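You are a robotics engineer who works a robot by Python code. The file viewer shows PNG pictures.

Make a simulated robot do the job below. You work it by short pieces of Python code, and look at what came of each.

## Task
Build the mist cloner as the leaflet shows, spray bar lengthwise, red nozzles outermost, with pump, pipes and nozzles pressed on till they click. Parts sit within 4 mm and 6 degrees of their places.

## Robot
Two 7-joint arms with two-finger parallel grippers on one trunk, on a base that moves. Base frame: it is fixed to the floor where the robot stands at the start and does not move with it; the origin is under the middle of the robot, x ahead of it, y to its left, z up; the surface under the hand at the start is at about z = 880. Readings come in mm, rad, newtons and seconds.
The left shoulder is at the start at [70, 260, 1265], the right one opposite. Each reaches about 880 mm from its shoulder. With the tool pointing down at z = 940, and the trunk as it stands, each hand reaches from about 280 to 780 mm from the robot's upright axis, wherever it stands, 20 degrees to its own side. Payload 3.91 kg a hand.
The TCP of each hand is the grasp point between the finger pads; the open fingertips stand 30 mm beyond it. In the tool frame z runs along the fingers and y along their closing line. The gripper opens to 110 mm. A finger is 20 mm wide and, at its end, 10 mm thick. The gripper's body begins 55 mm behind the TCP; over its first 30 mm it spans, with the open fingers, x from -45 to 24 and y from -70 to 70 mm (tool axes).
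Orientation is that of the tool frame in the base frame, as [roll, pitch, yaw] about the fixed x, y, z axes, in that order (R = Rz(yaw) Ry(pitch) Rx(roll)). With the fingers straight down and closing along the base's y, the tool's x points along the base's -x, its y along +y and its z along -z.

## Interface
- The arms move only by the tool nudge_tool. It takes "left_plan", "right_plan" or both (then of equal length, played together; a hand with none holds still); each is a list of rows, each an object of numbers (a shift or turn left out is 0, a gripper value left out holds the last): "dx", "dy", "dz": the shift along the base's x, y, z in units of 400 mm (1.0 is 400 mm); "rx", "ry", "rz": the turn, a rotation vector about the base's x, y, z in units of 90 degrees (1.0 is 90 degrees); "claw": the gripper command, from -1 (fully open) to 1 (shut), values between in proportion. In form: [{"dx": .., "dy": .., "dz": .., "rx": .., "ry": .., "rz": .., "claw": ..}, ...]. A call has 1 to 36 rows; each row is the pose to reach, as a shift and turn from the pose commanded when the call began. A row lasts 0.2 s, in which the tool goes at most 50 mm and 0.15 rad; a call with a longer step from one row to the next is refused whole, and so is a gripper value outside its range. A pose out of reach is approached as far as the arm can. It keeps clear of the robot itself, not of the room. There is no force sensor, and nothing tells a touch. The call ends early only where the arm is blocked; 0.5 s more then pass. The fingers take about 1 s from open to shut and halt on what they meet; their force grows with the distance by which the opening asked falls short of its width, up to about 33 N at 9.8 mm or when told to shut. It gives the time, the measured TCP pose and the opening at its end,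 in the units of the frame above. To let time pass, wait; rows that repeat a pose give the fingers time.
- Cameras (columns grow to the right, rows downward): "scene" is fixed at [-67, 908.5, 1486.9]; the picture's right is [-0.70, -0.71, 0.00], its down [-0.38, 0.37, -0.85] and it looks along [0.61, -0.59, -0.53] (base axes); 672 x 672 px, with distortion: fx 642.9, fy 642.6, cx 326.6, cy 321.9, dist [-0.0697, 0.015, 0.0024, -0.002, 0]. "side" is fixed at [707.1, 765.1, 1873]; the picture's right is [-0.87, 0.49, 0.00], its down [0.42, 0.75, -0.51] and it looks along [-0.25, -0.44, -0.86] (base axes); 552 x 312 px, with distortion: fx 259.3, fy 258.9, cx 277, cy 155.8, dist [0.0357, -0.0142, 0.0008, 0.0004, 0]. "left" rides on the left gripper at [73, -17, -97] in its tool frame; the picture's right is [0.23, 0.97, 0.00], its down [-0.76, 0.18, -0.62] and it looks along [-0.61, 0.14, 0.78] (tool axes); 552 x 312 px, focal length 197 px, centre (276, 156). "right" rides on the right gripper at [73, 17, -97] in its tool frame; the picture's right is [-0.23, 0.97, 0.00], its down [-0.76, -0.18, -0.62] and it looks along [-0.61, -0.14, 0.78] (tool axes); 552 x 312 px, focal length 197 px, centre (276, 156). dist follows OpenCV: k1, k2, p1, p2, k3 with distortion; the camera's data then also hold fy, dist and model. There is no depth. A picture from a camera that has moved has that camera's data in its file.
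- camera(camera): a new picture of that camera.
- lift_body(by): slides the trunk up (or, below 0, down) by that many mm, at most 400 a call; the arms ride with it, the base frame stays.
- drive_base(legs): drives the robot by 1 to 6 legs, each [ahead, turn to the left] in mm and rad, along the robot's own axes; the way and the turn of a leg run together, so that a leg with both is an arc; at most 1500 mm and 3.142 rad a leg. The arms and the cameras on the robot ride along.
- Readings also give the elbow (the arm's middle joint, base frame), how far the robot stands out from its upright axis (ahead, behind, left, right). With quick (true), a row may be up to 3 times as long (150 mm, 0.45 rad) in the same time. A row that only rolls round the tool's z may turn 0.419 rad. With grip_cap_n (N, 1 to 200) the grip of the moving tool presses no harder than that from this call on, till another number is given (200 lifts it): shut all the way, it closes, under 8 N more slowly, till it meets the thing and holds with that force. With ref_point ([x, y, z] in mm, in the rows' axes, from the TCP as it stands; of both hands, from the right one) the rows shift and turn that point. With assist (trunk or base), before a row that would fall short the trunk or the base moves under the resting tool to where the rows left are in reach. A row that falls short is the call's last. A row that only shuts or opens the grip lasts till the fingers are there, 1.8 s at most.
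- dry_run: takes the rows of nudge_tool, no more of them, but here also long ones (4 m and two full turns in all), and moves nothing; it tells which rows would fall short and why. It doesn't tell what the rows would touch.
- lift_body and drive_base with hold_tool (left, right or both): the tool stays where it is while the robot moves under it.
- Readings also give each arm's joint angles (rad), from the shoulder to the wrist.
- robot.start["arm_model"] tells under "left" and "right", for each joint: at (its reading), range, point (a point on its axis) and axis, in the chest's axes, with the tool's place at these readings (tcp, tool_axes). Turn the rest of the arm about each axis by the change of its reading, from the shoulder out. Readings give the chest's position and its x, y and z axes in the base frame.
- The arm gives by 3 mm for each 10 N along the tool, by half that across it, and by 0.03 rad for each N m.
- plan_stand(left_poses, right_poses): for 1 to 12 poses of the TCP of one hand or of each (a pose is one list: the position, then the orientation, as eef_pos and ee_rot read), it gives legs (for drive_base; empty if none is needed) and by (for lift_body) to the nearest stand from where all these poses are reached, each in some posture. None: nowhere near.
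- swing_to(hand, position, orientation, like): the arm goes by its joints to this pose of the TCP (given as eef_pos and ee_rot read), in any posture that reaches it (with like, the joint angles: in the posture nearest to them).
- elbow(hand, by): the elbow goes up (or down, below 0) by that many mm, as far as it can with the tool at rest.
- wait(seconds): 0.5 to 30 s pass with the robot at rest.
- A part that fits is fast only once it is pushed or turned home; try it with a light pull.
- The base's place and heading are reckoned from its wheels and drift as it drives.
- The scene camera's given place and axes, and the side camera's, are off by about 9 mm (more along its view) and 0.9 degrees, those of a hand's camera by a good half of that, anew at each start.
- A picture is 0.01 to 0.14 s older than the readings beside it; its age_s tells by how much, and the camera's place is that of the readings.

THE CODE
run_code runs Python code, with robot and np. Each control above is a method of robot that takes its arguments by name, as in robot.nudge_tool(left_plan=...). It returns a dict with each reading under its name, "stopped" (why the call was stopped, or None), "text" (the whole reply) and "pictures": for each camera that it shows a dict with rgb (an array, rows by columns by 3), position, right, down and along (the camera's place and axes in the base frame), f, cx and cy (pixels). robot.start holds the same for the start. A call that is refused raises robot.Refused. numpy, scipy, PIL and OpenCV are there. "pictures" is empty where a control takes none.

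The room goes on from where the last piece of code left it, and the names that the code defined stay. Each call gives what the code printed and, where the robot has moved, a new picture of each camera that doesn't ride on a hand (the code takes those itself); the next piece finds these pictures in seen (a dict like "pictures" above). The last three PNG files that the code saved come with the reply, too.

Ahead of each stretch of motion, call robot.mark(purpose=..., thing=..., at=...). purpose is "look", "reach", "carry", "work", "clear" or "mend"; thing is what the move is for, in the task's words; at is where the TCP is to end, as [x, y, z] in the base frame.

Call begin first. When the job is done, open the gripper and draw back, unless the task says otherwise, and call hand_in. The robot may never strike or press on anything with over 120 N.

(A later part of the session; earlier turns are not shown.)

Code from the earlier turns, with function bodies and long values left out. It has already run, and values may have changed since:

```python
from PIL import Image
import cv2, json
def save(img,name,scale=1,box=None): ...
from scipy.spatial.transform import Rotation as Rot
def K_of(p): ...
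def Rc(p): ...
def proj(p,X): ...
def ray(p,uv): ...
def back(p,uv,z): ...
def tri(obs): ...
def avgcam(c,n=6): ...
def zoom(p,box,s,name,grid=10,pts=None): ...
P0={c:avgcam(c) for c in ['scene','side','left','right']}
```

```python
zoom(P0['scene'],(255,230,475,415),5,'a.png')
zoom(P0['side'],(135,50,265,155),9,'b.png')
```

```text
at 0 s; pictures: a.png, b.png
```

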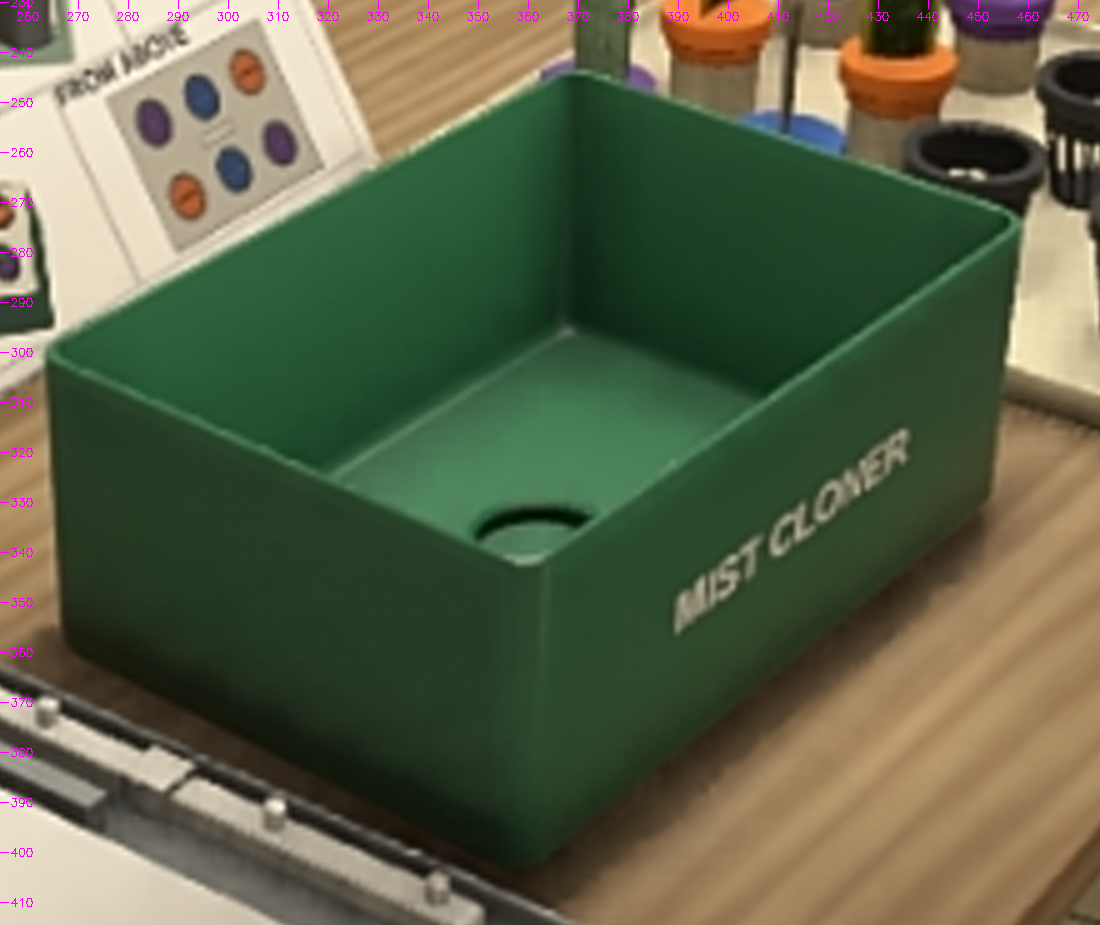

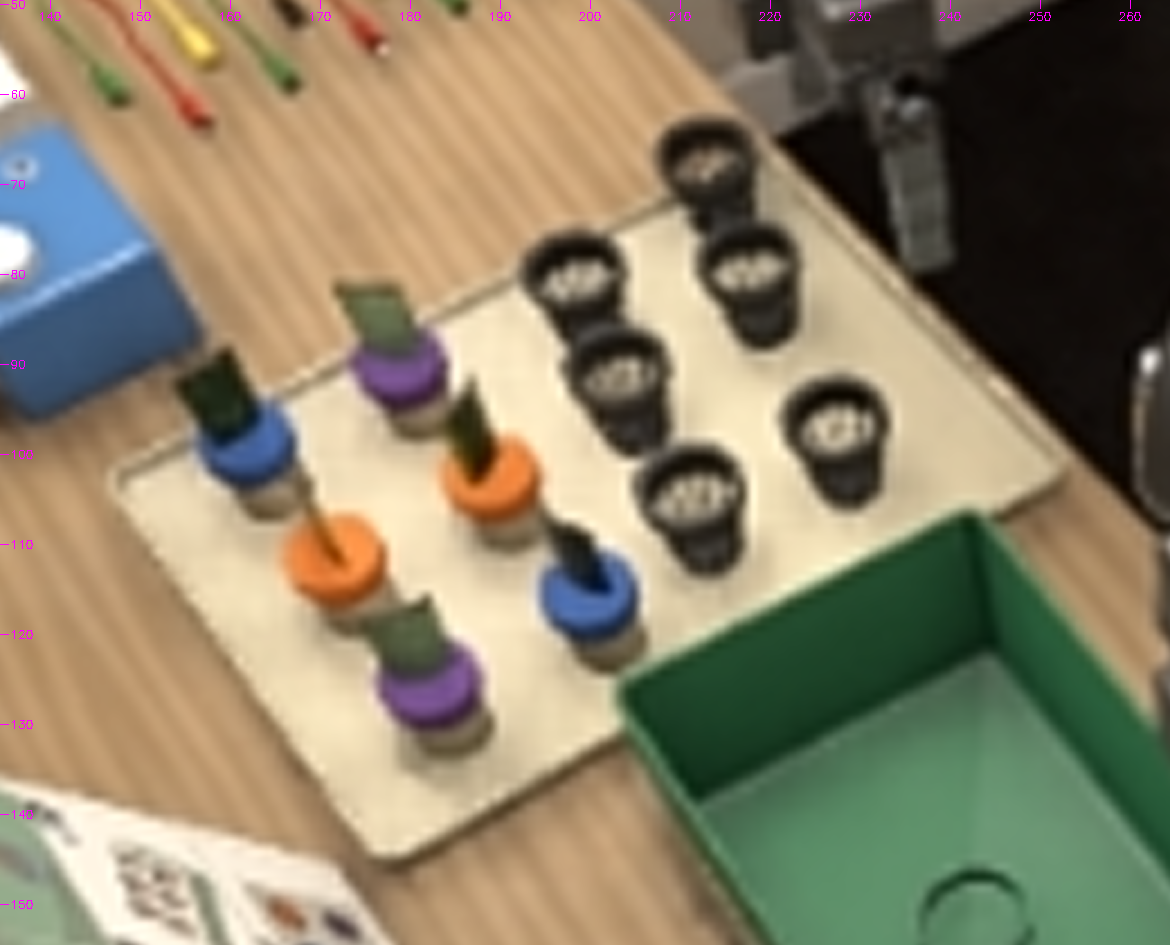

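```python
from scipy.optimize import least_squares
def Z(box,s,X,Y): return (box[0]+X/s-0.5, box[1]+Y/s-0.5)
views={'scene':('scene',P0['scene']),'side':('side',P0['side']),'L0':('left',P0['left']),'R0':('right',P0['right'])}
OBS={}
def add(view,box,s,d):
    for k,(X,Y) in d.items(): OBS[(view,k)]=Z(box,s,X,Y)
add('scene',(40,330),5,dict(yA=(824,70),pumpS=(673,203),ring=(465,398),rA=(110,556),yB=(751,868),riser=(826,927),lid_pp=(451,583),lid_pm=(959,232),h_pp=(731,560)))
add('scene',(180,330),4,dict(lid_mm=(840,490),lid_mp=(468,884),h_pm=(218,306),h_0m=(407,403),h_mm=(616,509),h_0p=(217,560),h_mp=(433,684),rB=(415,927),s1=(225,113),s2=(337,163),s3=(519,244),s4=(650,303)))
add('side',(190,90),6,dict(yA=(226,724),pumpS=(388,795),ring=(467,921),rA=(524,1098),yB=(786,817),riser=(852,787),rB=(947,677),lid_pp=(583,932),lid_pm=(388,680),lid_mm=(721,436),lid_mp=(926,651),h_pp=(597,806),h_pm=(503,689),h_0m=(610,609),h_0p=(705,719),h_mm=(712,534),h_mp=(808,639),seat=(320,373),t_pp=(287,523),t_pm=(84,218),t_mm=(316,102),t_mp=(534,372)))
add('L0',(230,0),6,dict(yA=(167,888),pumpS=(451,843),ring=(644,830),yB=(1040,302),riser=(1190,147),lid_pm=(274,684),lid_pp=(798,717),h_0m=(485,246),h_0p=(796,273),h_pm=(437,542),h_pp=(707,562),s1=(177,738),s2=(177,590),s3=(181,302),s4=(187,57)))
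add('L0',(0,0),5,dict(seat=(814,275),t_pm=(322,589),t_pp=(1138,676),t_mp=(1120,42),P1=(246,617),fl_pm=(537,462)))
add('R0',(310,0),5,dict(seat=(514,378),t_mm=(172,315),t_pm=(226,845),t_pp=(1160,641),fl_pp=(866,490)))
add('R0',(100,0),5,dict(c1=(743,436),c2=(830,652),c3=(378,503),c4=(598,704),c5=(130,526),B1=(947,767),P1=(1009,905),O1=(738,832),O2=(819,950)))
add('scene',(255,230),5,dict(t_pp=(50,353),t_pm=(575,73),t_mm=(1017,219),t_mp=(525,563),fl_pm=(568,330)))
add('scene',(350,170),5,dict(c1=(689,515),c2=(500,452),c3=(875,418),c4=(632,378),c5=(1007,366),c6=(743,331),O1=(423,360),O2=(241,305),B2=(350,243),P2=(525,287)))
add('side',(135,50),9,dict(c1=(835,418),c2=(690,487),c3=(749,262),c4=(617,367),c5=(707,157),c6=(574,270),B1=(589,590),P1=(429,678),O1=(491,475),O2=(335,553),B2=(246,436),P2=(400,362)))
CAL={c:np.zeros(6) for c in ['scene','side','left','right']}
def corr(p,c,cal=None):
    d=CAL[c] if cal is None else cal
    R=Rc(p); q=dict(p)
    q['position']=np.array(p['position'])+R.T@d[:3]
    R2=Rot.from_rotvec(d[3:]).as_matrix().T@R
    q['right'],q['down'],q['along']=R2
    return q
PT={}
def BA(verbose=True,wts={}):
    names=sorted({k for v,k in OBS if sum(1 for v2,k2 in OBS if k2==k)>=2})
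    X0=[tri([(corr(views[v][1],views[v][0]),OBS[(v,k)]) for v,k2 in OBS if k2==k])[0] for k in names]
    cams=list(CAL)
    def res(x):
        cal={c:x[6*i:6*i+6] for i,c in enumerate(cams)}; X=x[24:].reshape(-1,3); r=[]
        for v,(c,p) in views.items():
            ks=[k for k in names if (v,k) in OBS]
            if not ks: continue
            q=corr(p,c,cal[c])
            r.append(((proj(q,X[[names.index(k) for k in ks]])-np.array([OBS[(v,k)] for k in ks]))/0.5).ravel())
        for c in cams:
            s=1 if c in('scene','side') else 0.55
            r.append(cal[c]/(np.array([5,5,8,.009,.009,.009])*s))
        return np.concatenate(r)
    s=least_squares(res,np.r_[np.concatenate([CAL[c] for c in cams]),np.ravel(X0)],loss='soft_l1',x_scale='jac')
    for i,c in enumerate(cams): CAL[c]=s.x[6*i:6*i+6]
    for k,X in zip(names,s.x[24:].reshape(-1,3)):
        PT[k]=X
        if verbose: print(k,X.round(1),{v:tuple(np.round(proj(corr(views[v][1],views[v][0]),X)[0]-OBS[(v,k)],1).tolist()) for v,k2 in OBS if k2==k})
    for c in cams: print(c,CAL[c][:3].round(1),np.degrees(CAL[c][3:]).round(2))
BA()
```

```text
B1 [637.6 -56.2 930.9] {'R0': (0.0, -0.0), 'side': (-0.0, -0.0)}
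B2 [ 757.4 -237.3  930.2] {'scene': (0.1, -0.1), 'side': (-0.0, 0.5)}
O1 [ 653.9 -154.   929.9] {'R0': (0.0, 0.0), 'scene': (0.0, 0.0), 'side': (-0.0, -0.1)}
O2 [ 741.6 -139.8  931.7] {'R0': (0.2, 1.7), 'scene': (0.5, 0.5), 'side': (-0.1, 0.1)}
P1 [724.7 -43.  930.8] {'L0': (0.0, 0.5), 'R0': (-0.1, -0.3), 'side': (0.3, -0.3)}
P2 [ 669.  -250.7  930.6] {'scene': (0.0, -0.0), 'side': (-0.0, 0.1)}
c1 [483.3 -95.1 938.1] {'R0': (0.2, 0.2), 'scene': (0.4, 0.1), 'side': (-0.1, 0.1)}
c2 [568.  -88.5 938.1] {'R0': (0.0, -0.0), 'scene': (-0.0, -0.0), 'side': (-0.1, -0.0)}
c3 [ 476.8 -222.8  939.3] {'R0': (0.1, 0.1), 'scene': (0.1, 0.1), 'side': (0.0, -0.2)}
c4 [ 569.2 -182.6  940.1] {'R0': (-0.2, -0.2), 'scene': (-0.3, -0.1), 'side': (0.1, -0.1)}
c5 [ 465.1 -311.5  938.5] {'R0': (-0.1, -0.1), 'scene': (-0.2, 0.0), 'side': (-0.1, -0.2)}
c6 [ 563.8 -262.   938.7] {'scene': (0.0, -0.0), 'side': (-0.0, 0.1)}
fl_pm [648.   63.2 885. ] {'L0': (-0.1, -0.1), 'scene': (-0.2, 0.0)}
h_0m [457.8 457.8 899.1] {'scene': (0.1, -0.0), 'side': (0.1, 0.2), 'L0': (0.0, 0.1)}
h_0p [443.8 552.6 899.1] {'scene': (0.2, -0.0), 'side': (0.1, 0.3), 'L0': (0.0, 0.1)}
h_mm [368.8 444.7 899.5] {'scene': (0.0, -0.0), 'side': (0.0, 0.2)}
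h_mp [354.7 539.2 899.3] {'scene': (0.0, -0.0), 'side': (0.0, 0.1)}
h_pm [547.  471.  899.1] {'scene': (0.2, 0.0), 'side': (0.1, 0.1), 'L0': (0.0, 0.2)}
h_pp [532.9 565.8 898.9] {'scene': (0.2, 0.0), 'side': (0.0, 0.1), 'L0': (0.1, 0.2)}
lid_mm [322.2 384.8 899. ] {'scene': (0.1, -0.1), 'side': (0.0, 0.5)}
lid_mp [291.5 583.1 899.8] {'scene': (-0.0, 0.0), 'side': (-0.0, -0.2)}
lid_pm [610.5 427.3 898.6] {'scene': (-0.1, -0.1), 'side': (-0.3, -0.0), 'L0': (0.1, -0.5)}
lid_pp [579.6 625.7 898.8] {'scene': (-0.1, -0.1), 'side': (-0.2, 0.0), 'L0': (0.0, -0.6)}
pumpS [646.1 504.5 930.6] {'scene': (0.2, 0.0), 'side': (-0.1, 0.2), 'L0': (0.1, 0.1)}
rA [654.4 687.9 899.9] {'scene': (0.1, -0.0), 'side': (0.0, 0.1)}
rB [290.6 604.  900.7] {'scene': (-0.1, 0.0), 'side': (-0.1, -0.3)}
ring [637.1 585.7 907. ] {'scene': (-0.1, 0.0), 'side': (-0.3, -0.5), 'L0': (0.1, -0.1)}
riser [391.1 634.6 919.6] {'scene': (0.1, 0.1), 'side': (0.2, -0.8), 'L0': (0.0, 0.4)}
s1 [639.  395.5 903.6] {'scene': (-0.1, -0.0), 'L0': (-0.1, -0.1)}
s2 [581.3 385.4 902.9] {'scene': (-0.2, -0.1), 'L0': (-0.1, -0.3)}
s3 [491.7 371.5 903.7] {'scene': (-0.1, -0.0), 'L0': (-0.0, -0.0)}
s4 [432.3 362.8 904. ] {'scene': (-0.2, -0.0), 'L0': (-0.1, -0.2)}
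seat [544.3 190.3 888.1] {'side': (0.2, 0.0), 'L0': (-0.1, 0.3), 'R0': (-0.0, -0.2)}
t_mm [463.4  43.  993.3] {'side': (0.2, -0.1), 'R0': (-0.1, -0.0), 'scene': (-0.2, -0.0)}
t_mp [438.1 321.1 992. ] {'side': (0.5, 0.3), 'L0': (-0.0, 0.2), 'scene': (0.3, -0.0)}
t_pm [651.8  59.9 993.1] {'side': (-0.3, 0.3), 'L0': (0.0, -1.0), 'R0': (0.0, 0.2), 'scene': (-0.1, -0.2)}
t_pp [627.1 339.1 993.3] {'side': (-0.0, -0.1), 'L0': (-0.0, -0.2), 'R0': (-0.0, -0.0), 'scene': (-0.3, -0.1)}
yA [713.1 404.  900.8] {'scene': (0.2, 0.1), 'side': (-0.0, 0.0), 'L0': (0.1, 0.3)}
yB [434.1 628.2 901.6] {'scene': (-0.1, 0.0), 'side': (-0.1, -0.3), 'L0': (0.0, -0.0)}
scene [ 9.8 -7.2 -2. ] [0.43 0.59 0.38]
side [ 1.3  3.  -0.8] [-0.79  0.45 -0.04]
left [ 0.7 -1.2  8.5] [ 0.08 -0.06  0.44]
right [-0.   1.3 -1. ] [-0.22 -0.01 -0.25]
at 0 s; pictures: none, as the robot has not moved
```

```python
S=robot.start
def pose(r,h): return np.array(r[h+'_eef_pos'],float),Rot.from_euler('xyz',r[h+'_ee_rot']).as_matrix()
r=robot.camera(camera='left'); print(r.keys()); print(r['text'])
outs=[]
for h in ['left','right']:
    t,R=pose(S,h); p=P0[h]
    print(h,'cam in tool',R.T@(p['position']-t),(Rc(p)@R).round(4))
    pts=np.array([[x,y,z] for x in(-10,10) for y in(-55,55,-65,65) for z in(30,)])
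    uv=proj(p,t+pts@R.T); uv2=proj(corr(p,h),t+pts@R.T)
    print(np.c_[pts,uv.round(1),uv2.round(1)])
    zoom(p,(150,85,410,200),5,h[0]+'.png',pts=uv)
```

```text
dict_keys(['stopped', 'text', 'taken', 'pictures'])
taken
left cam in tool [ 73.40918116 -17.49804163 -98.73702781] [[ 2.271e-01  9.739e-01  8.000e-04]
 [-7.606e-01  1.779e-01 -6.243e-01]
 [-6.082e-01  1.411e-01  7.812e-01]]
[[-10.  -55.   30.  201.2 124.1 195.6 124.7]
 [-10.   55.   30.  339.3 151.1 342.1 152.1]
 [-10.  -65.   30.  187.1 121.3 180.7 121.9]
 [-10.   65.   30.  350.5 153.3 354.  154.3]
 [ 10.  -55.   30.  201.1  98.7 194.8  97.7]
 [ 10.   55.   30.  350.4 130.6 354.  130.4]
 [ 10.  -65.   30.  185.7  95.5 178.3  94.3]
 [ 10.   65.   30.  362.5 133.1 366.8 133. ]]
right cam in tool [ 72.00482736  17.51284764 -97.6384402 ] [[-0.2263  0.9741 -0.0013]
 [-0.7609 -0.1776 -0.6241]
 [-0.6082 -0.1402  0.7813]]
[[-10.  -55.   30.  211.4 150.6 211.9 148. ]
 [-10.   55.   30.  351.1 123.3 350.9 121.3]
 [-10.  -65.   30.  200.1 152.8 200.6 150.2]
 [-10.   65.   30.  365.3 120.5 365.  118.6]
 [ 10.  -55.   30.  200.1 129.8 200.7 127.2]
 [ 10.   55.   30.  351.2  97.5 351.1  95.6]
 [ 10.  -65.   30.  187.9 132.4 188.6 129.7]
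 [ 10.   65.   30.  366.7  94.2 366.6  92.4]]
at 0 s; pictures: l.png, r.png
```

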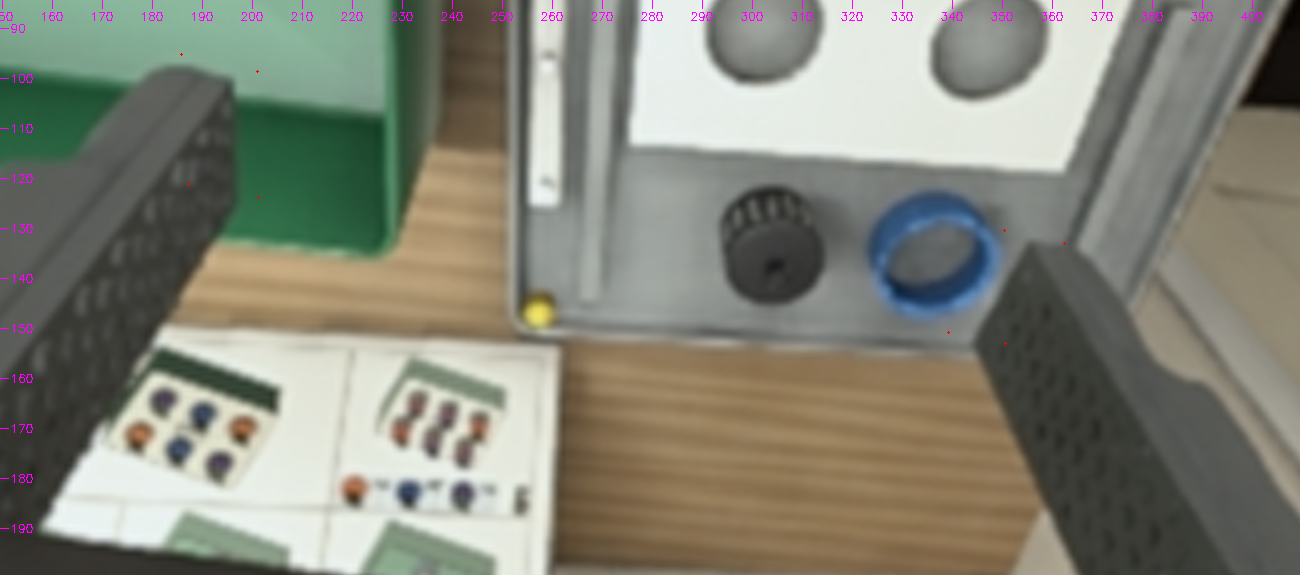

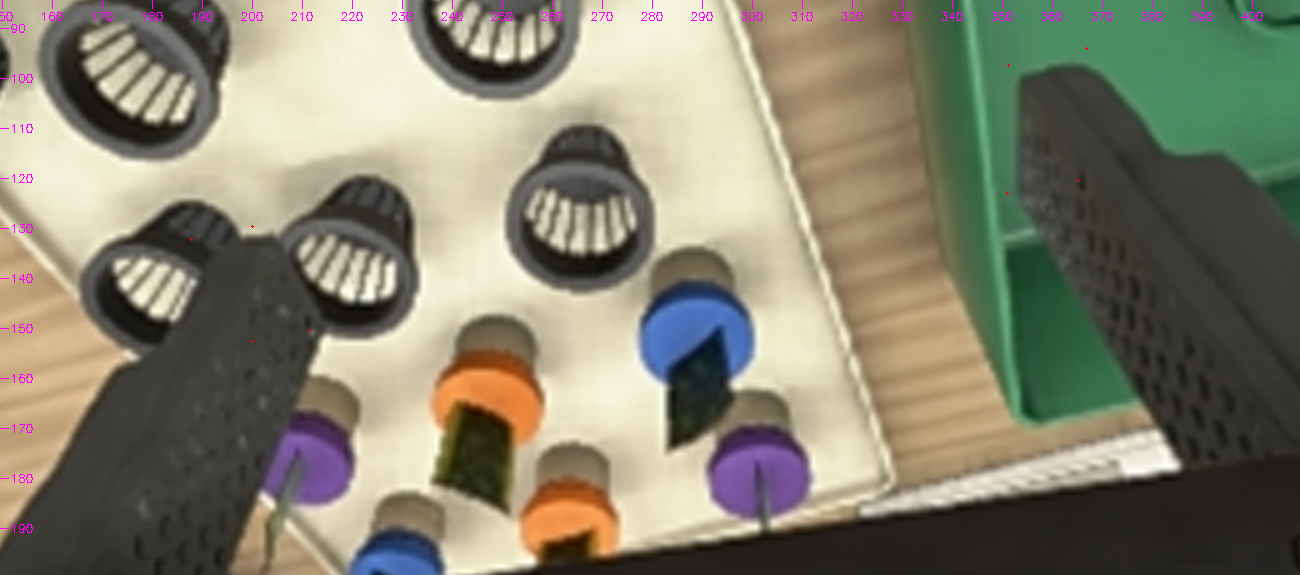

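```python
def V(v): return corr(views[v][1],views[v][0])
def ortho(p,xr,yr,z,s,name=None,grid=20,pts=None):
    # up = +x, left = +y
    xs=np.arange(xr[1],xr[0],-1/s); ys=np.arange(yr[1],yr[0],-1/s)
    X,Y=np.meshgrid(xs,ys,indexing='ij')
    uv=proj(p,np.c_[X.ravel(),Y.ravel(),np.full(X.size,z)]).astype(np.float32).reshape(*X.shape,2)
    o=np.ascontiguousarray(cv2.remap(p['rgb'],uv[...,0],uv[...,1],cv2.INTER_CUBIC))
    if grid:
        for x in range(-(-int(xr[0])//grid)*grid,int(xr[1]),grid):
            r=int(round((xr[1]-x)*s)); cv2.line(o,(0,r),(8,r),(255,0,255),1); cv2.putText(o,str(x),(10,r+4),0,0.38,(255,0,255),1)
        for y in range(-(-int(yr[0])//grid)*grid,int(yr[1]),grid):
            c=int(round((yr[1]-y)*s)); cv2.line(o,(c,0),(c,8),(255,0,255),1); cv2.putText(o,str(y),(c-12,20),0,0.38,(255,0,255),1)
    if pts is not None:
        for q in pts: cv2.circle(o,(int(round((yr[1]-q[1])*s)),int(round((xr[1]-q[0])*s))),1,(255,0,0),-1)
    if name: Image.fromarray(o).save(name)
    return o
ortho(V('scene'),(240,780),(300,740),897,2.2,'a.png')
ortho(V('side'),(240,780),(300,740),897,2.2,'b.png')
# leaflet
BL=tri([(V('scene'),Z((40,330),5,741,95)),(V('side'),Z((95,115),8,1022,829))]);print(BL)
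TL=tri([(V('scene'),Z((100,130),4,32,228)),(V('side'),Z((95,115),8,516,887))]);print(TL)
BR=tri([(V('L0'),Z((0,0),5,503,733)),(V('side'),Z((95,115),8,620,246))]);print(BR)
LF=(TL[0],BR[0]-BL[0],BL[0]-TL[0])
def leaflet(p,name,s=3.5,ur=(0,1),vr=(0,1)):
    o,U,W=LF; nu=int(np.linalg.norm(U)*s*(ur[1]-ur[0])); nv=int(np.linalg.norm(W)*s*(vr[1]-vr[0]))
    a,b=np.meshgrid(np.linspace(*ur,nu),np.linspace(*vr,nv))
    uv=proj(p,o+a.reshape(-1,1)*U+b.reshape(-1,1)*W).astype(np.float32).reshape(nv,nu,2)
    Image.fromarray(cv2.remap(p['rgb'],uv[...,0],uv[...,1],cv2.INTER_LANCZOS4)).save(name)
leaflet(V('scene'),'c.png')
```

```text
(array([742.53500741, 418.61967767, 884.50347345]), [array([ 0.6, -0.3]), array([0. , 0.3])])
(array([ 893.24562139,  440.73545952, 1142.27127593]), [array([-0.2,  0.1]), array([-0. , -0.2])])
(array([803.59034194,   8.73990184, 890.8101408 ]), [array([ 0.1, -0. ]), array([-0., -0.])])
at 0 s; pictures: a.png, b.png, c.png
```

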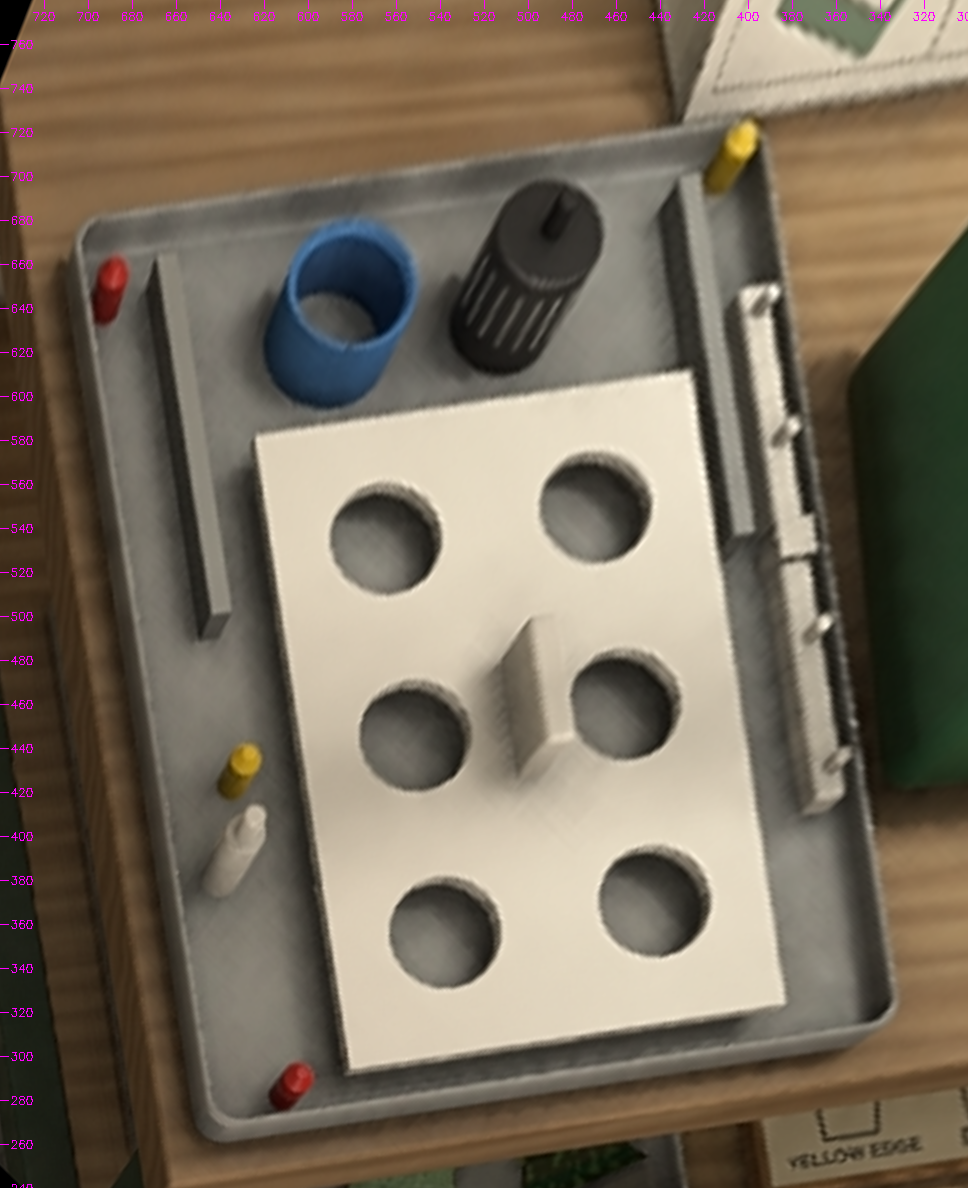

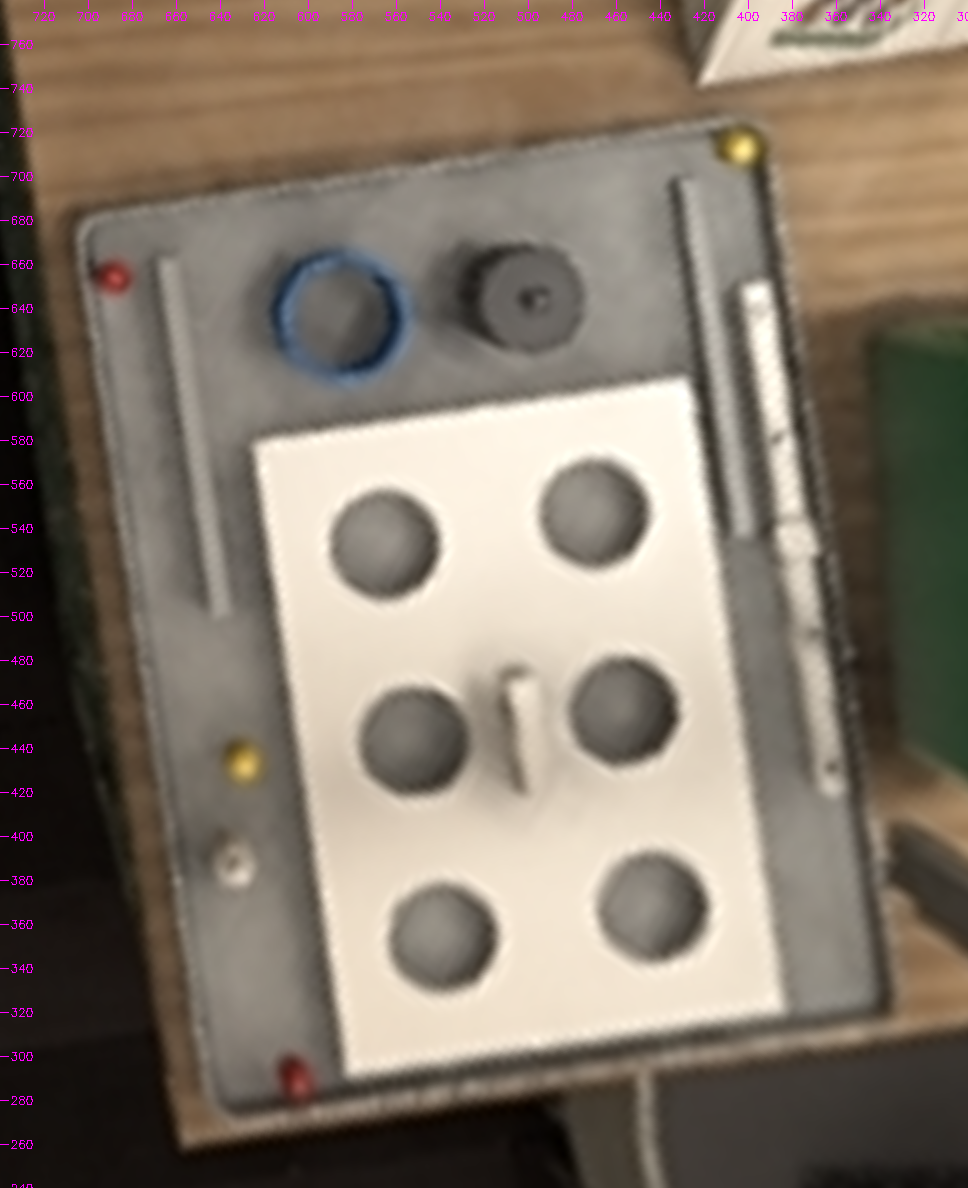

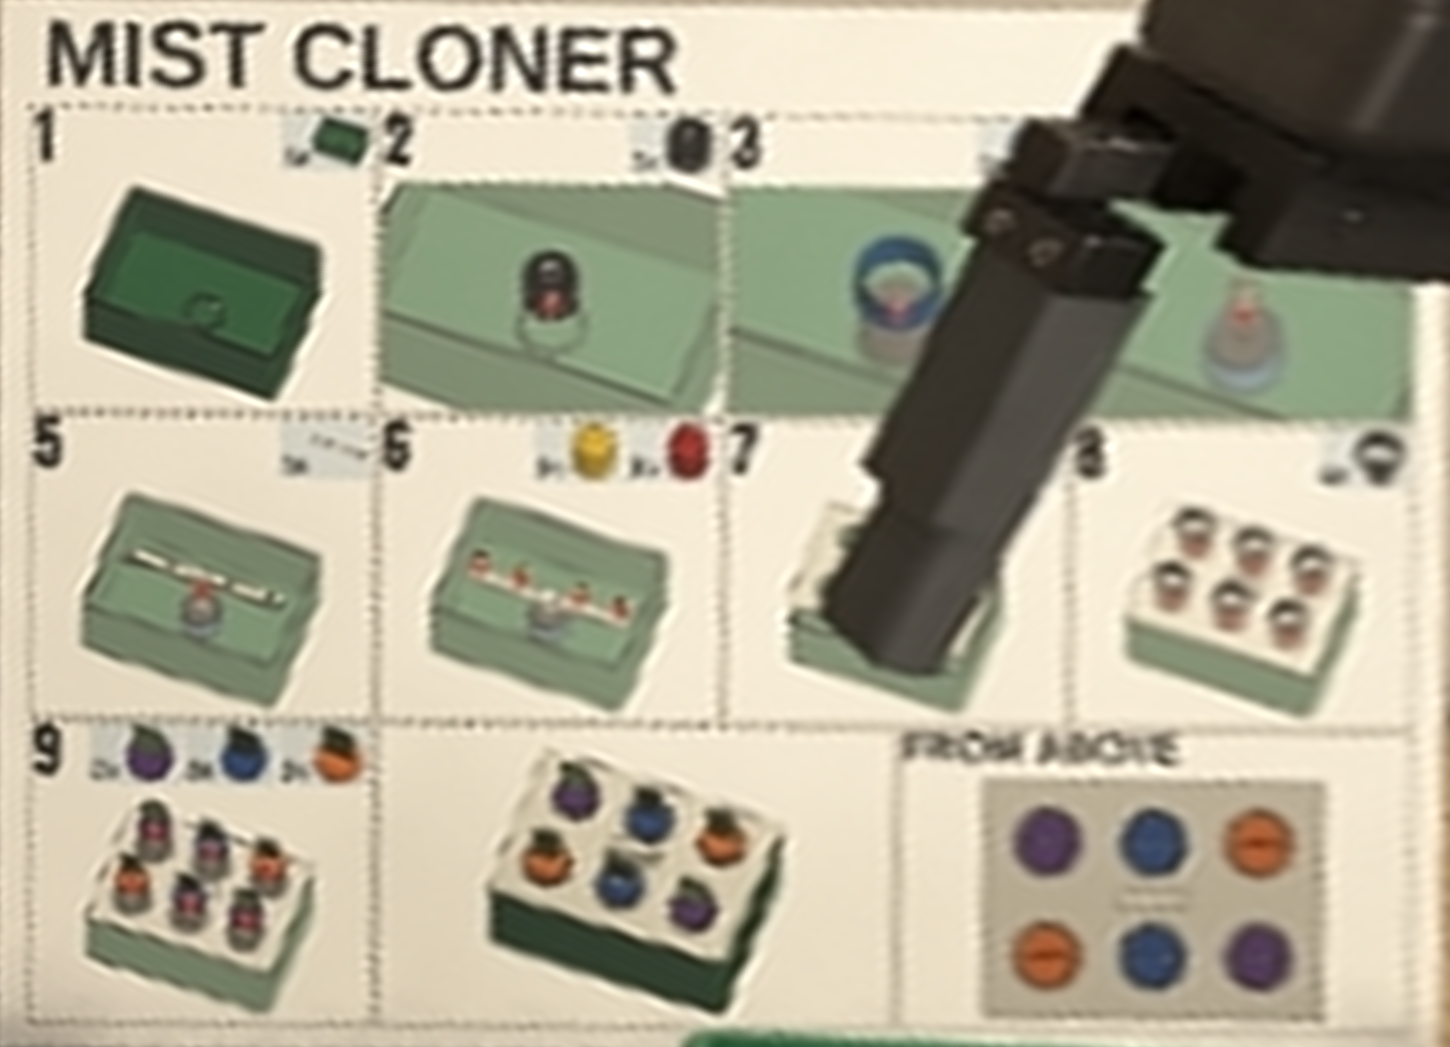

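```python
R0=np.diag([-1.,1,-1])
CMD={'left':[np.array([483.6,398.6,1215.2]),R0.copy(),-1.0],'right':[np.array([454.6,-42.4,1160.5]),R0.copy(),-1.0]}
def Rz(d): return Rot.from_euler('z',d,degrees=True).as_matrix()
def ori(yaw,tilt=0,roll=0):
    # yaw about base z; tilt>0: fingers point forward (along yawed +x); roll about yawed x
    return Rz(yaw)@Rot.from_euler('y',-tilt,degrees=True).as_matrix()@Rot.from_euler('x',roll,degrees=True).as_matrix()@R0
def row(h,p,R,claw=None):
    d=(np.array(p)-CMD[h][0])/400; rv=Rot.from_matrix(R@CMD[h][1].T).as_rotvec()/(np.pi/2)
    o=dict(dx=d[0],dy=d[1],dz=d[2],rx=rv[0],ry=rv[1],rz=rv[2])
    if claw is not None: o['claw']=claw
    return {k:float(v) for k,v in o.items()}
def dry(h,poses):
    r=robot.dry_run(**{h+'_plan':[row(h,p,R) for p,R in poses]}); return r['text']
for nm,p,R in [('pump',[646,504.5,932],ori(5)),('ring',[637,586,925],ori(5)),('rA',[654,688,918],ori(98)),('rA',[654,688,918],ori(-82)),('yA',[713,404,920],ori(8)),('rB',[290,604,920],ori(8)),('tub',[545,190,930],ori(5))]:
    print(nm,dry('left',[(np.array(p)+[0,0,100],R),(p,R)]))
for nm,p,R in [('B2',[757,-237,955],ori(5)),('P1',[725,-43,955],ori(5)),('hole',[585,285,1030],ori(5)),('hole',[490,276,1030],ori(5))]:
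    print(nm,dry('right',[(np.array(p)+[0,0,100],R),(p,R)]))
zoom(P0['scene'],(190,335,300,400),11,'a.png',5)
zoom(P0['scene'],(265,365,375,430),11,'b.png',5)
zoom(P0['scene'],(255,535,315,610),11,'c.png',5)
```

```text
pump left hand would fall short: row 1, 2 (row 1: joint 1, 2 at its end (1 is at the shoulder); short by 35.0 mm and 0.017 rad; another posture of the arm reaches the last pose; with assist the robot looks for a place from which the rows are in reach)
ring left hand would fall short: row 1, 2 (row 1: joint 1, 2 at its end (1 is at the shoulder); short by 39.0 mm and 0.017 rad; another posture of the arm reaches the last pose; with assist the robot looks for a place from which the rows are in reach)
rA left hand would fall short: row 1, 2 (row 1: joint 1, 2, 7 at its end (1 is at the shoulder); short by 117.0 mm and 0.506 rad; no clear posture reaches the last pose from here; it does with the base 200.0 mm ahead and 0.0 to the left; with assist the robot looks for a place from which the rows are in reach)
rA left hand would fall short: row 1, 2 (row 1: joint 1, 2 at its end (1 is at the shoulder); short by 95.0 mm and 0.332 rad; no clear posture reaches the last pose from here; it does with the base 200.0 mm ahead and 0.0 to the left; with assist the robot looks for a place from which the rows are in reach)
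yA left hand would fall short: row 1, 2 (row 1: joint 1, 2 at its end (1 is at the shoulder); short by 126.0 mm and 0.052 rad; another posture of the arm reaches the last pose; with assist the robot looks for a place from which the rows are in reach)
rB every row is in reach
tub left hand would fall short: row 1, 2 (row 1: joint 1, 2 at its end (1 is at the shoulder); short by 95.0 mm and 0.035 rad; another posture of the arm reaches the last pose; with assist the robot looks for a place from which the rows are in reach)
B2 right hand would fall short: row 1, 2 (row 1: joint 3, 7 at its end (1 is at the shoulder); short by 275.0 mm and 0.07 rad; the last pose is in reach with the trunk moved by -50.0 mm; with assist the robot looks for a place from which the rows are in reach)
P1 right hand would fall short: row 1, 2 (row 1: joint 3, 7 at its end (1 is at the shoulder); short by 168.0 mm and 0.052 rad; the last pose is in reach with the trunk moved by -100.0 mm; with assist the robot looks for a place from which the rows are in reach)
hole right hand would fall short: row 1, 2 (row 1: the arm would meet the robot's body; short by 209.0 mm and 0.035 rad; no clear posture reaches the last pose from here; with assist the robot looks for a place from which the rows are in reach)
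hole right hand would fall short: row 1, 2 (row 1: the arm would meet the robot's body; short by 161.0 mm and 0.035 rad; no clear posture reaches the last pose from here; with assist the robot looks for a place from which the rows are in reach)
at 0 s; pictures: scene, side, a.png, b.png, c.png
```

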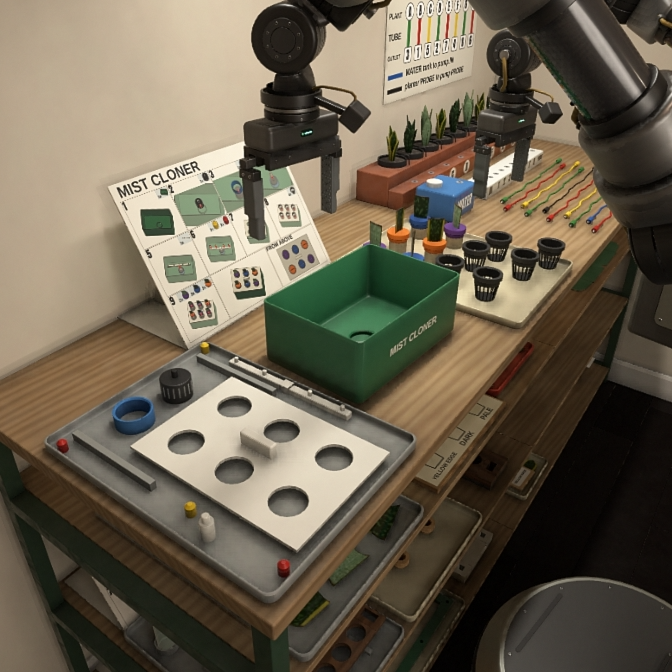

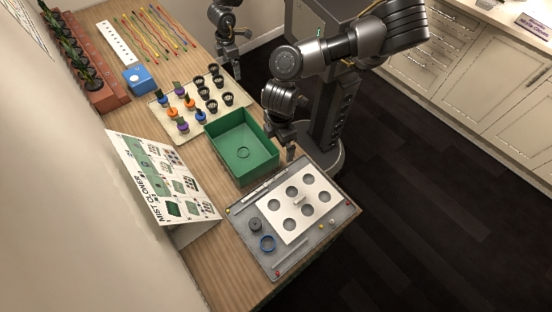

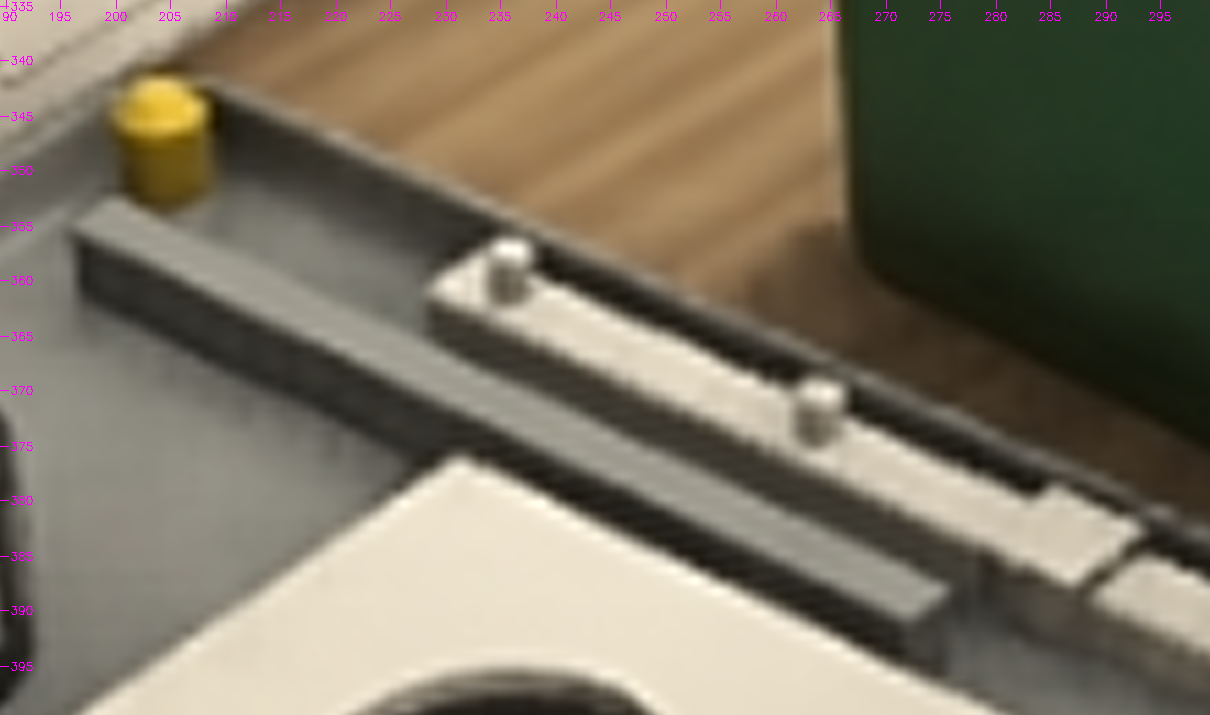

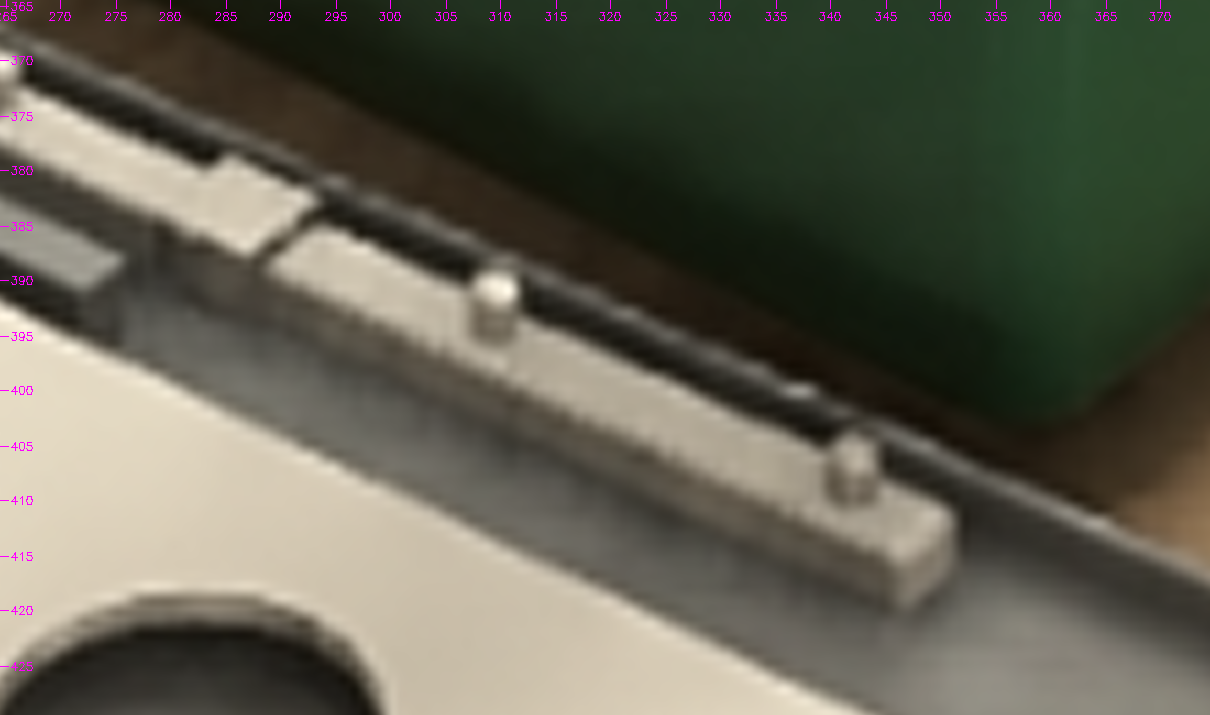

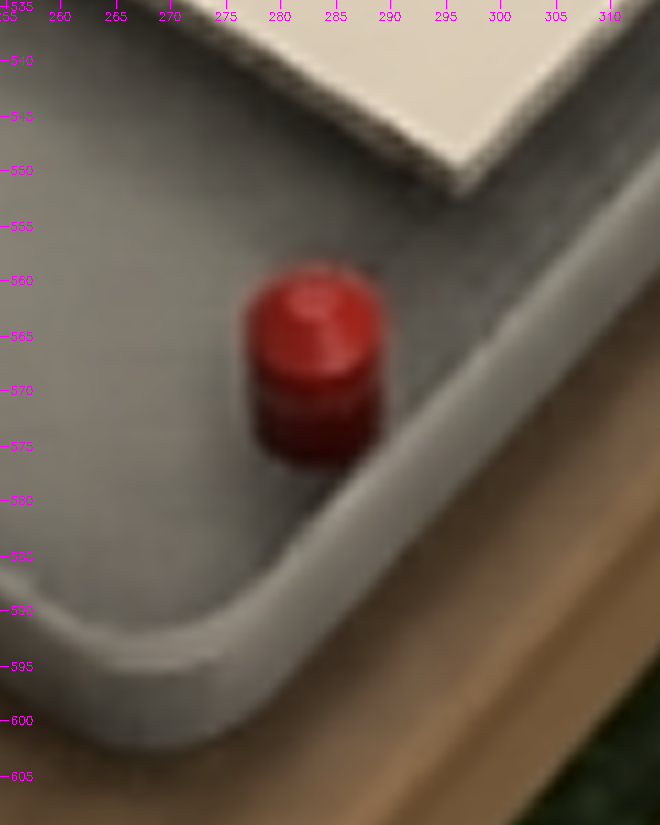

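```python
AM=S['arm_model']
def FK(h,q,all=False):
    m=AM[h]; R=np.eye(3); t=np.zeros(3); pts=[];axs=[]
    for i in range(7):
        a=np.array(m['axis'][i]);a=a/np.linalg.norm(a); p=np.array(m['point'][i])
        pts.append(R@p+t); axs.append(R@a)
        Ri=Rot.from_rotvec(a*(q[i]-m['at'][i])).as_matrix()
        t=R@(p-Ri@p)+t; R=R@Ri
    T=R@np.array(m['tcp'])+t; Rt=R@np.array(m['tool_axes']).T
    return (T,Rt,np.array(pts),np.array(axs)) if all else (T,Rt)
def IK(h,p,R,q0,it=80,center=0.15):
    rg=np.array(AM[h]['range']); q=np.array(q0,float); mid=rg.mean(1); hw=(rg[:,1]-rg[:,0])/2
    for k in range(it):
        T,Rt,pts,axs=FK(h,q,True)
        e=np.r_[(p-T)/300,Rot.from_matrix(R@Rt.T).as_rotvec()]
        J=np.r_[np.cross(axs,T-pts).T/300,axs.T]
        Jp=J.T@np.linalg.inv(J@J.T+1e-3*np.eye(6))
        g=-((q-mid)/hw)**5/hw*center*(k<it-12)
        dq=Jp@e+(np.eye(7)-np.linalg.pinv(J)@J)@g
        dq*=min(1,0.35/np.abs(dq).max()) if np.abs(dq).max()>0 else 1
        q=np.clip(q+dq,rg[:,0],rg[:,1])
    T,Rt=FK(h,q); return q,np.linalg.norm(p-T)+300*Rot.from_matrix(R@Rt.T).magnitude(),np.min(np.minimum(q-rg[:,0],rg[:,1]-q))
def chest(p,R,st):
    x,y,hd,z=st; Q=Rz(hd).T
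    return Q@(np.array(p,float)-[x,y,z]),Q@R
rng=np.random.default_rng(0)
def sols(h,p,R,st,n=14):
    pc,Rc_=chest(p,R,st); rg=np.array(AM[h]['range']); out=[]
    for i in range(n):
        q,e,m=IK(h,pc,Rc_,rng.uniform(rg[:,0],rg[:,1]),60,0.5)
        if e<1 and not any(np.abs(q-o[0]).max()<0.5 for o in out): out.append((q,m,FK(h,q,True)[2][3]))
    return sorted(out,key=lambda o:-o[1])
for h in AM:
    ds=[]
    for q4 in np.linspace(0.035,1,8):
        q=np.array(AM[h]['at']);q[3]=q4; P_=FK(h,q,True)[2]; ds.append((round(q4,2),round(np.linalg.norm(P_[5]-P_[1]))))
    print(h,ds)
for nm,p,R in [('pump',[646,504.5,932],ori(5)),('tub',[545,190,930],ori(5)),('rB',[290,604,920],ori(8))]:
    for q,m,el in sols('left',p,R,(0,0,0,1200)): print(nm,q.round(2),round(m,2),el.round())
print(robot.plan_stand(left_poses=[[*p,*Rot.from_matrix(R).as_euler('xyz')] for p,R in [([646,504.5,932],ori(5)),([654,688,918],ori(98)),([713,404,920],ori(8)),([290,604,920],ori(8)),([545,190,930],ori(5)),([555,85,990],ori(5))]]))
```

```text
left [(np.float64(0.04), 658), (np.float64(0.17), 660), (np.float64(0.31), 659), (np.float64(0.45), 655), (np.float64(0.59), 648), (np.float64(0.72), 638), (np.float64(0.86), 625), (np.float64(1.0), 609)]
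right [(np.float64(0.04), 631), (np.float64(0.17), 633), (np.float64(0.31), 632), (np.float64(0.45), 628), (np.float64(0.59), 622), (np.float64(0.72), 613), (np.float64(0.86), 601), (np.float64(1.0), 587)]
pump [ 1.71  0.28  2.26  0.63  1.21  0.65 -2.48] 0.26 [425. 389.  30.]
pump [ 1.72  0.51 -2.37  0.63 -1.21  0.65  1.84] 0.2 [410. 426.  30.]
pump [ 1.33  0.28 -0.01  0.24  1.41 -1.64 -1.59] 0.06 [431. 364. -55.]
tub [ 1.82  0.39 -2.03  1.68 -1.19  0.19  2.93] 0.07 [423. 378.  75.]
rB [-0.04  1.97 -0.55  2.01 -0.88  0.13  2.09] 0.5 [102. 615. 130.]
rB [2.02 0.42 1.99 2.01 0.86 0.13 2.46] 0.5 [377. 440. 133.]
rB [ 0.68  1.72 -0.88  1.98 -1.34  0.03  2.01] 0.12 [ 64. 638.  39.]
{'stopped': None, 'text': 'legs: [[0.0, -1.571], [-75.0, 0.0], [0.0, 1.047]]\nby: 0.0', 'legs': [[0.0, -1.571], [-75.0, 0.0], [0.0, 1.047]], 'by': 0.0, 'pictures': {}}
at 0 s; pictures: scene, side
```

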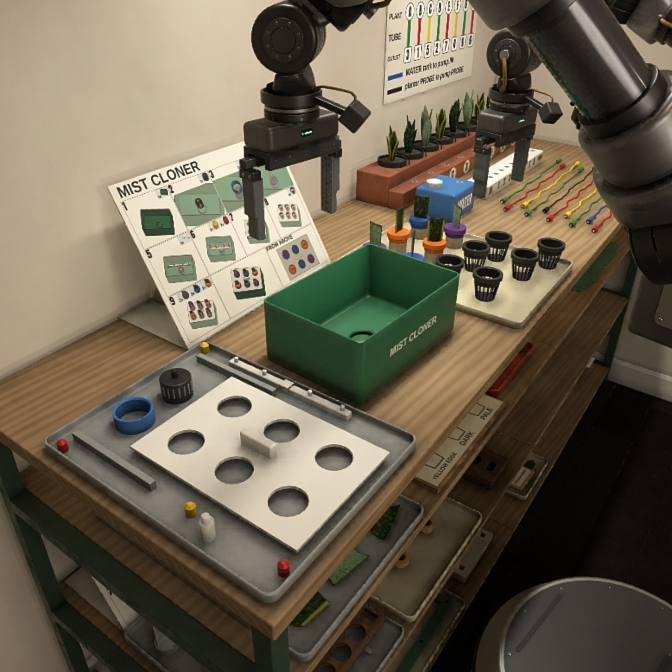

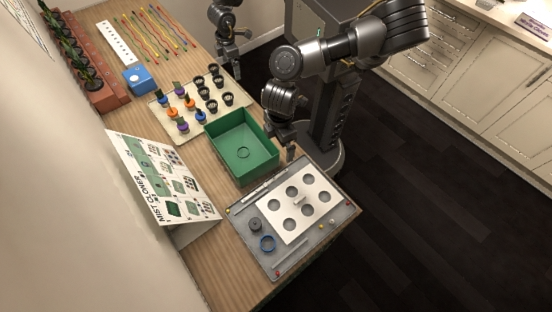

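```python
np.set_printoptions(suppress=True,linewidth=160)
for h in AM:
    T,Rt,pts,axs=FK(h,np.zeros(7),True); print(h,T.round(1));print(Rt.round(2));print(np.c_[pts.round(1),axs.round(2)])
def manifold(h,p,R,st,n=40):
    pc,Rq=chest(p,R,st); rg=np.array(AM[h]['range']); out=[]
    for i in range(n):
        q,e,m=IK(h,pc,Rq,rng.uniform(rg[:,0],rg[:,1]),40,0.0)
        if e<1: out.append(np.r_[q,m,FK(h,q,True)[2][3]])
    out=np.array(out)
    return out[np.argsort(out[:,2])] if len(out) else out
for z in (1200,1400):
    print(z); print(manifold('left',[545,190,960],ori(5),(0,0,0,z)).round(2))
```

```text
left [  70.   260.2 -877.8]
[[-1. -0.  0.]
 [-0.  1.  0.]
 [-0.  0. -1.]]
[[  69.8  187.6    0.1    0.    -1.    -0. ]
 [  69.8  260.     0.1    1.     0.     0. ]
 [  69.8  260.1 -113.3   -0.    -0.     1. ]
 [ 100.9  260.1 -378.2    0.    -1.    -0. ]
 [  69.9  260.2 -610.2    1.     0.     0. ]
 [  70.   260.2 -687.8    0.    -1.    -0. ]
 [  70.   260.2 -742.8   -0.    -0.     1. ]]
right [  70.1 -260.4 -878. ]
[[-1. -0.  0.]
 [-0.  1. -0.]
 [-0. -0. -1.]]
[[  69.8 -188.     0.1    0.    -1.    -0. ]
 [  69.7 -260.3    0.1   -1.     0.    -0. ]
 [  69.8 -260.3 -113.4    0.    -0.    -1. ]
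 [ 100.9 -260.3 -378.3    0.    -1.    -0. ]
 [  70.  -260.4 -610.4   -1.    -0.    -0. ]
 [  70.  -260.4 -688.     0.    -1.     0. ]
 [  70.  -260.4 -743.     0.    -0.    -1. ]]
1200
[[  1.78   0.42  -1.84   1.67  -1.37   0.17   2.89   0.09 421.16 387.64  66.26]
 [  1.72   0.43  -1.73   1.65  -1.47   0.13   2.87   0.   423.11 390.66  47.2 ]
 [  1.72   0.43  -1.73   1.65  -1.47   0.12   2.87   0.   423.11 390.66  47.18]
 [  1.72   0.43  -1.73   1.65  -1.47   0.12   2.87   0.   423.11 390.66  47.18]
 [  1.72   0.43  -1.73   1.65  -1.47   0.12   2.87   0.   423.11 390.66  47.17]
 [  1.72   0.43  -1.73   1.65  -1.47   0.12   2.87   0.   423.12 390.67  47.14]]
1400
[[   1.26    0.38   -1.64    1.35   -1.32   -0.24    2.6     0.14  414.51  373.1  -111.71]
 [   1.16    0.38   -1.42    1.31   -1.46   -0.37    2.53    0.01  403.64  372.2  -141.59]
 [   0.51    0.09   -0.56    1.45    0.89   -2.01   -0.29    0.    278.37  278.76 -316.54]
 [   0.46    0.04   -0.4     1.5     0.56   -1.97   -0.09    0.04  262.43  263.88 -327.  ]
 [   0.44    0.02   -0.35    1.51    0.45   -1.96   -0.03    0.05  258.31  258.36 -329.41]
 [   0.43   -0.     -0.28    1.52    0.32   -1.95    0.05    0.06  254.16  251.27 -331.64]
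 [   0.42   -0.15    0.09    1.51   -0.48   -1.96    0.51    0.05  251.22  205.8  -328.94]
 [   0.44   -0.18    0.17    1.49   -0.64   -1.97    0.61    0.03  255.24  196.1  -324.93]]
at 0 s; pictures: none, as the robot has not moved
```

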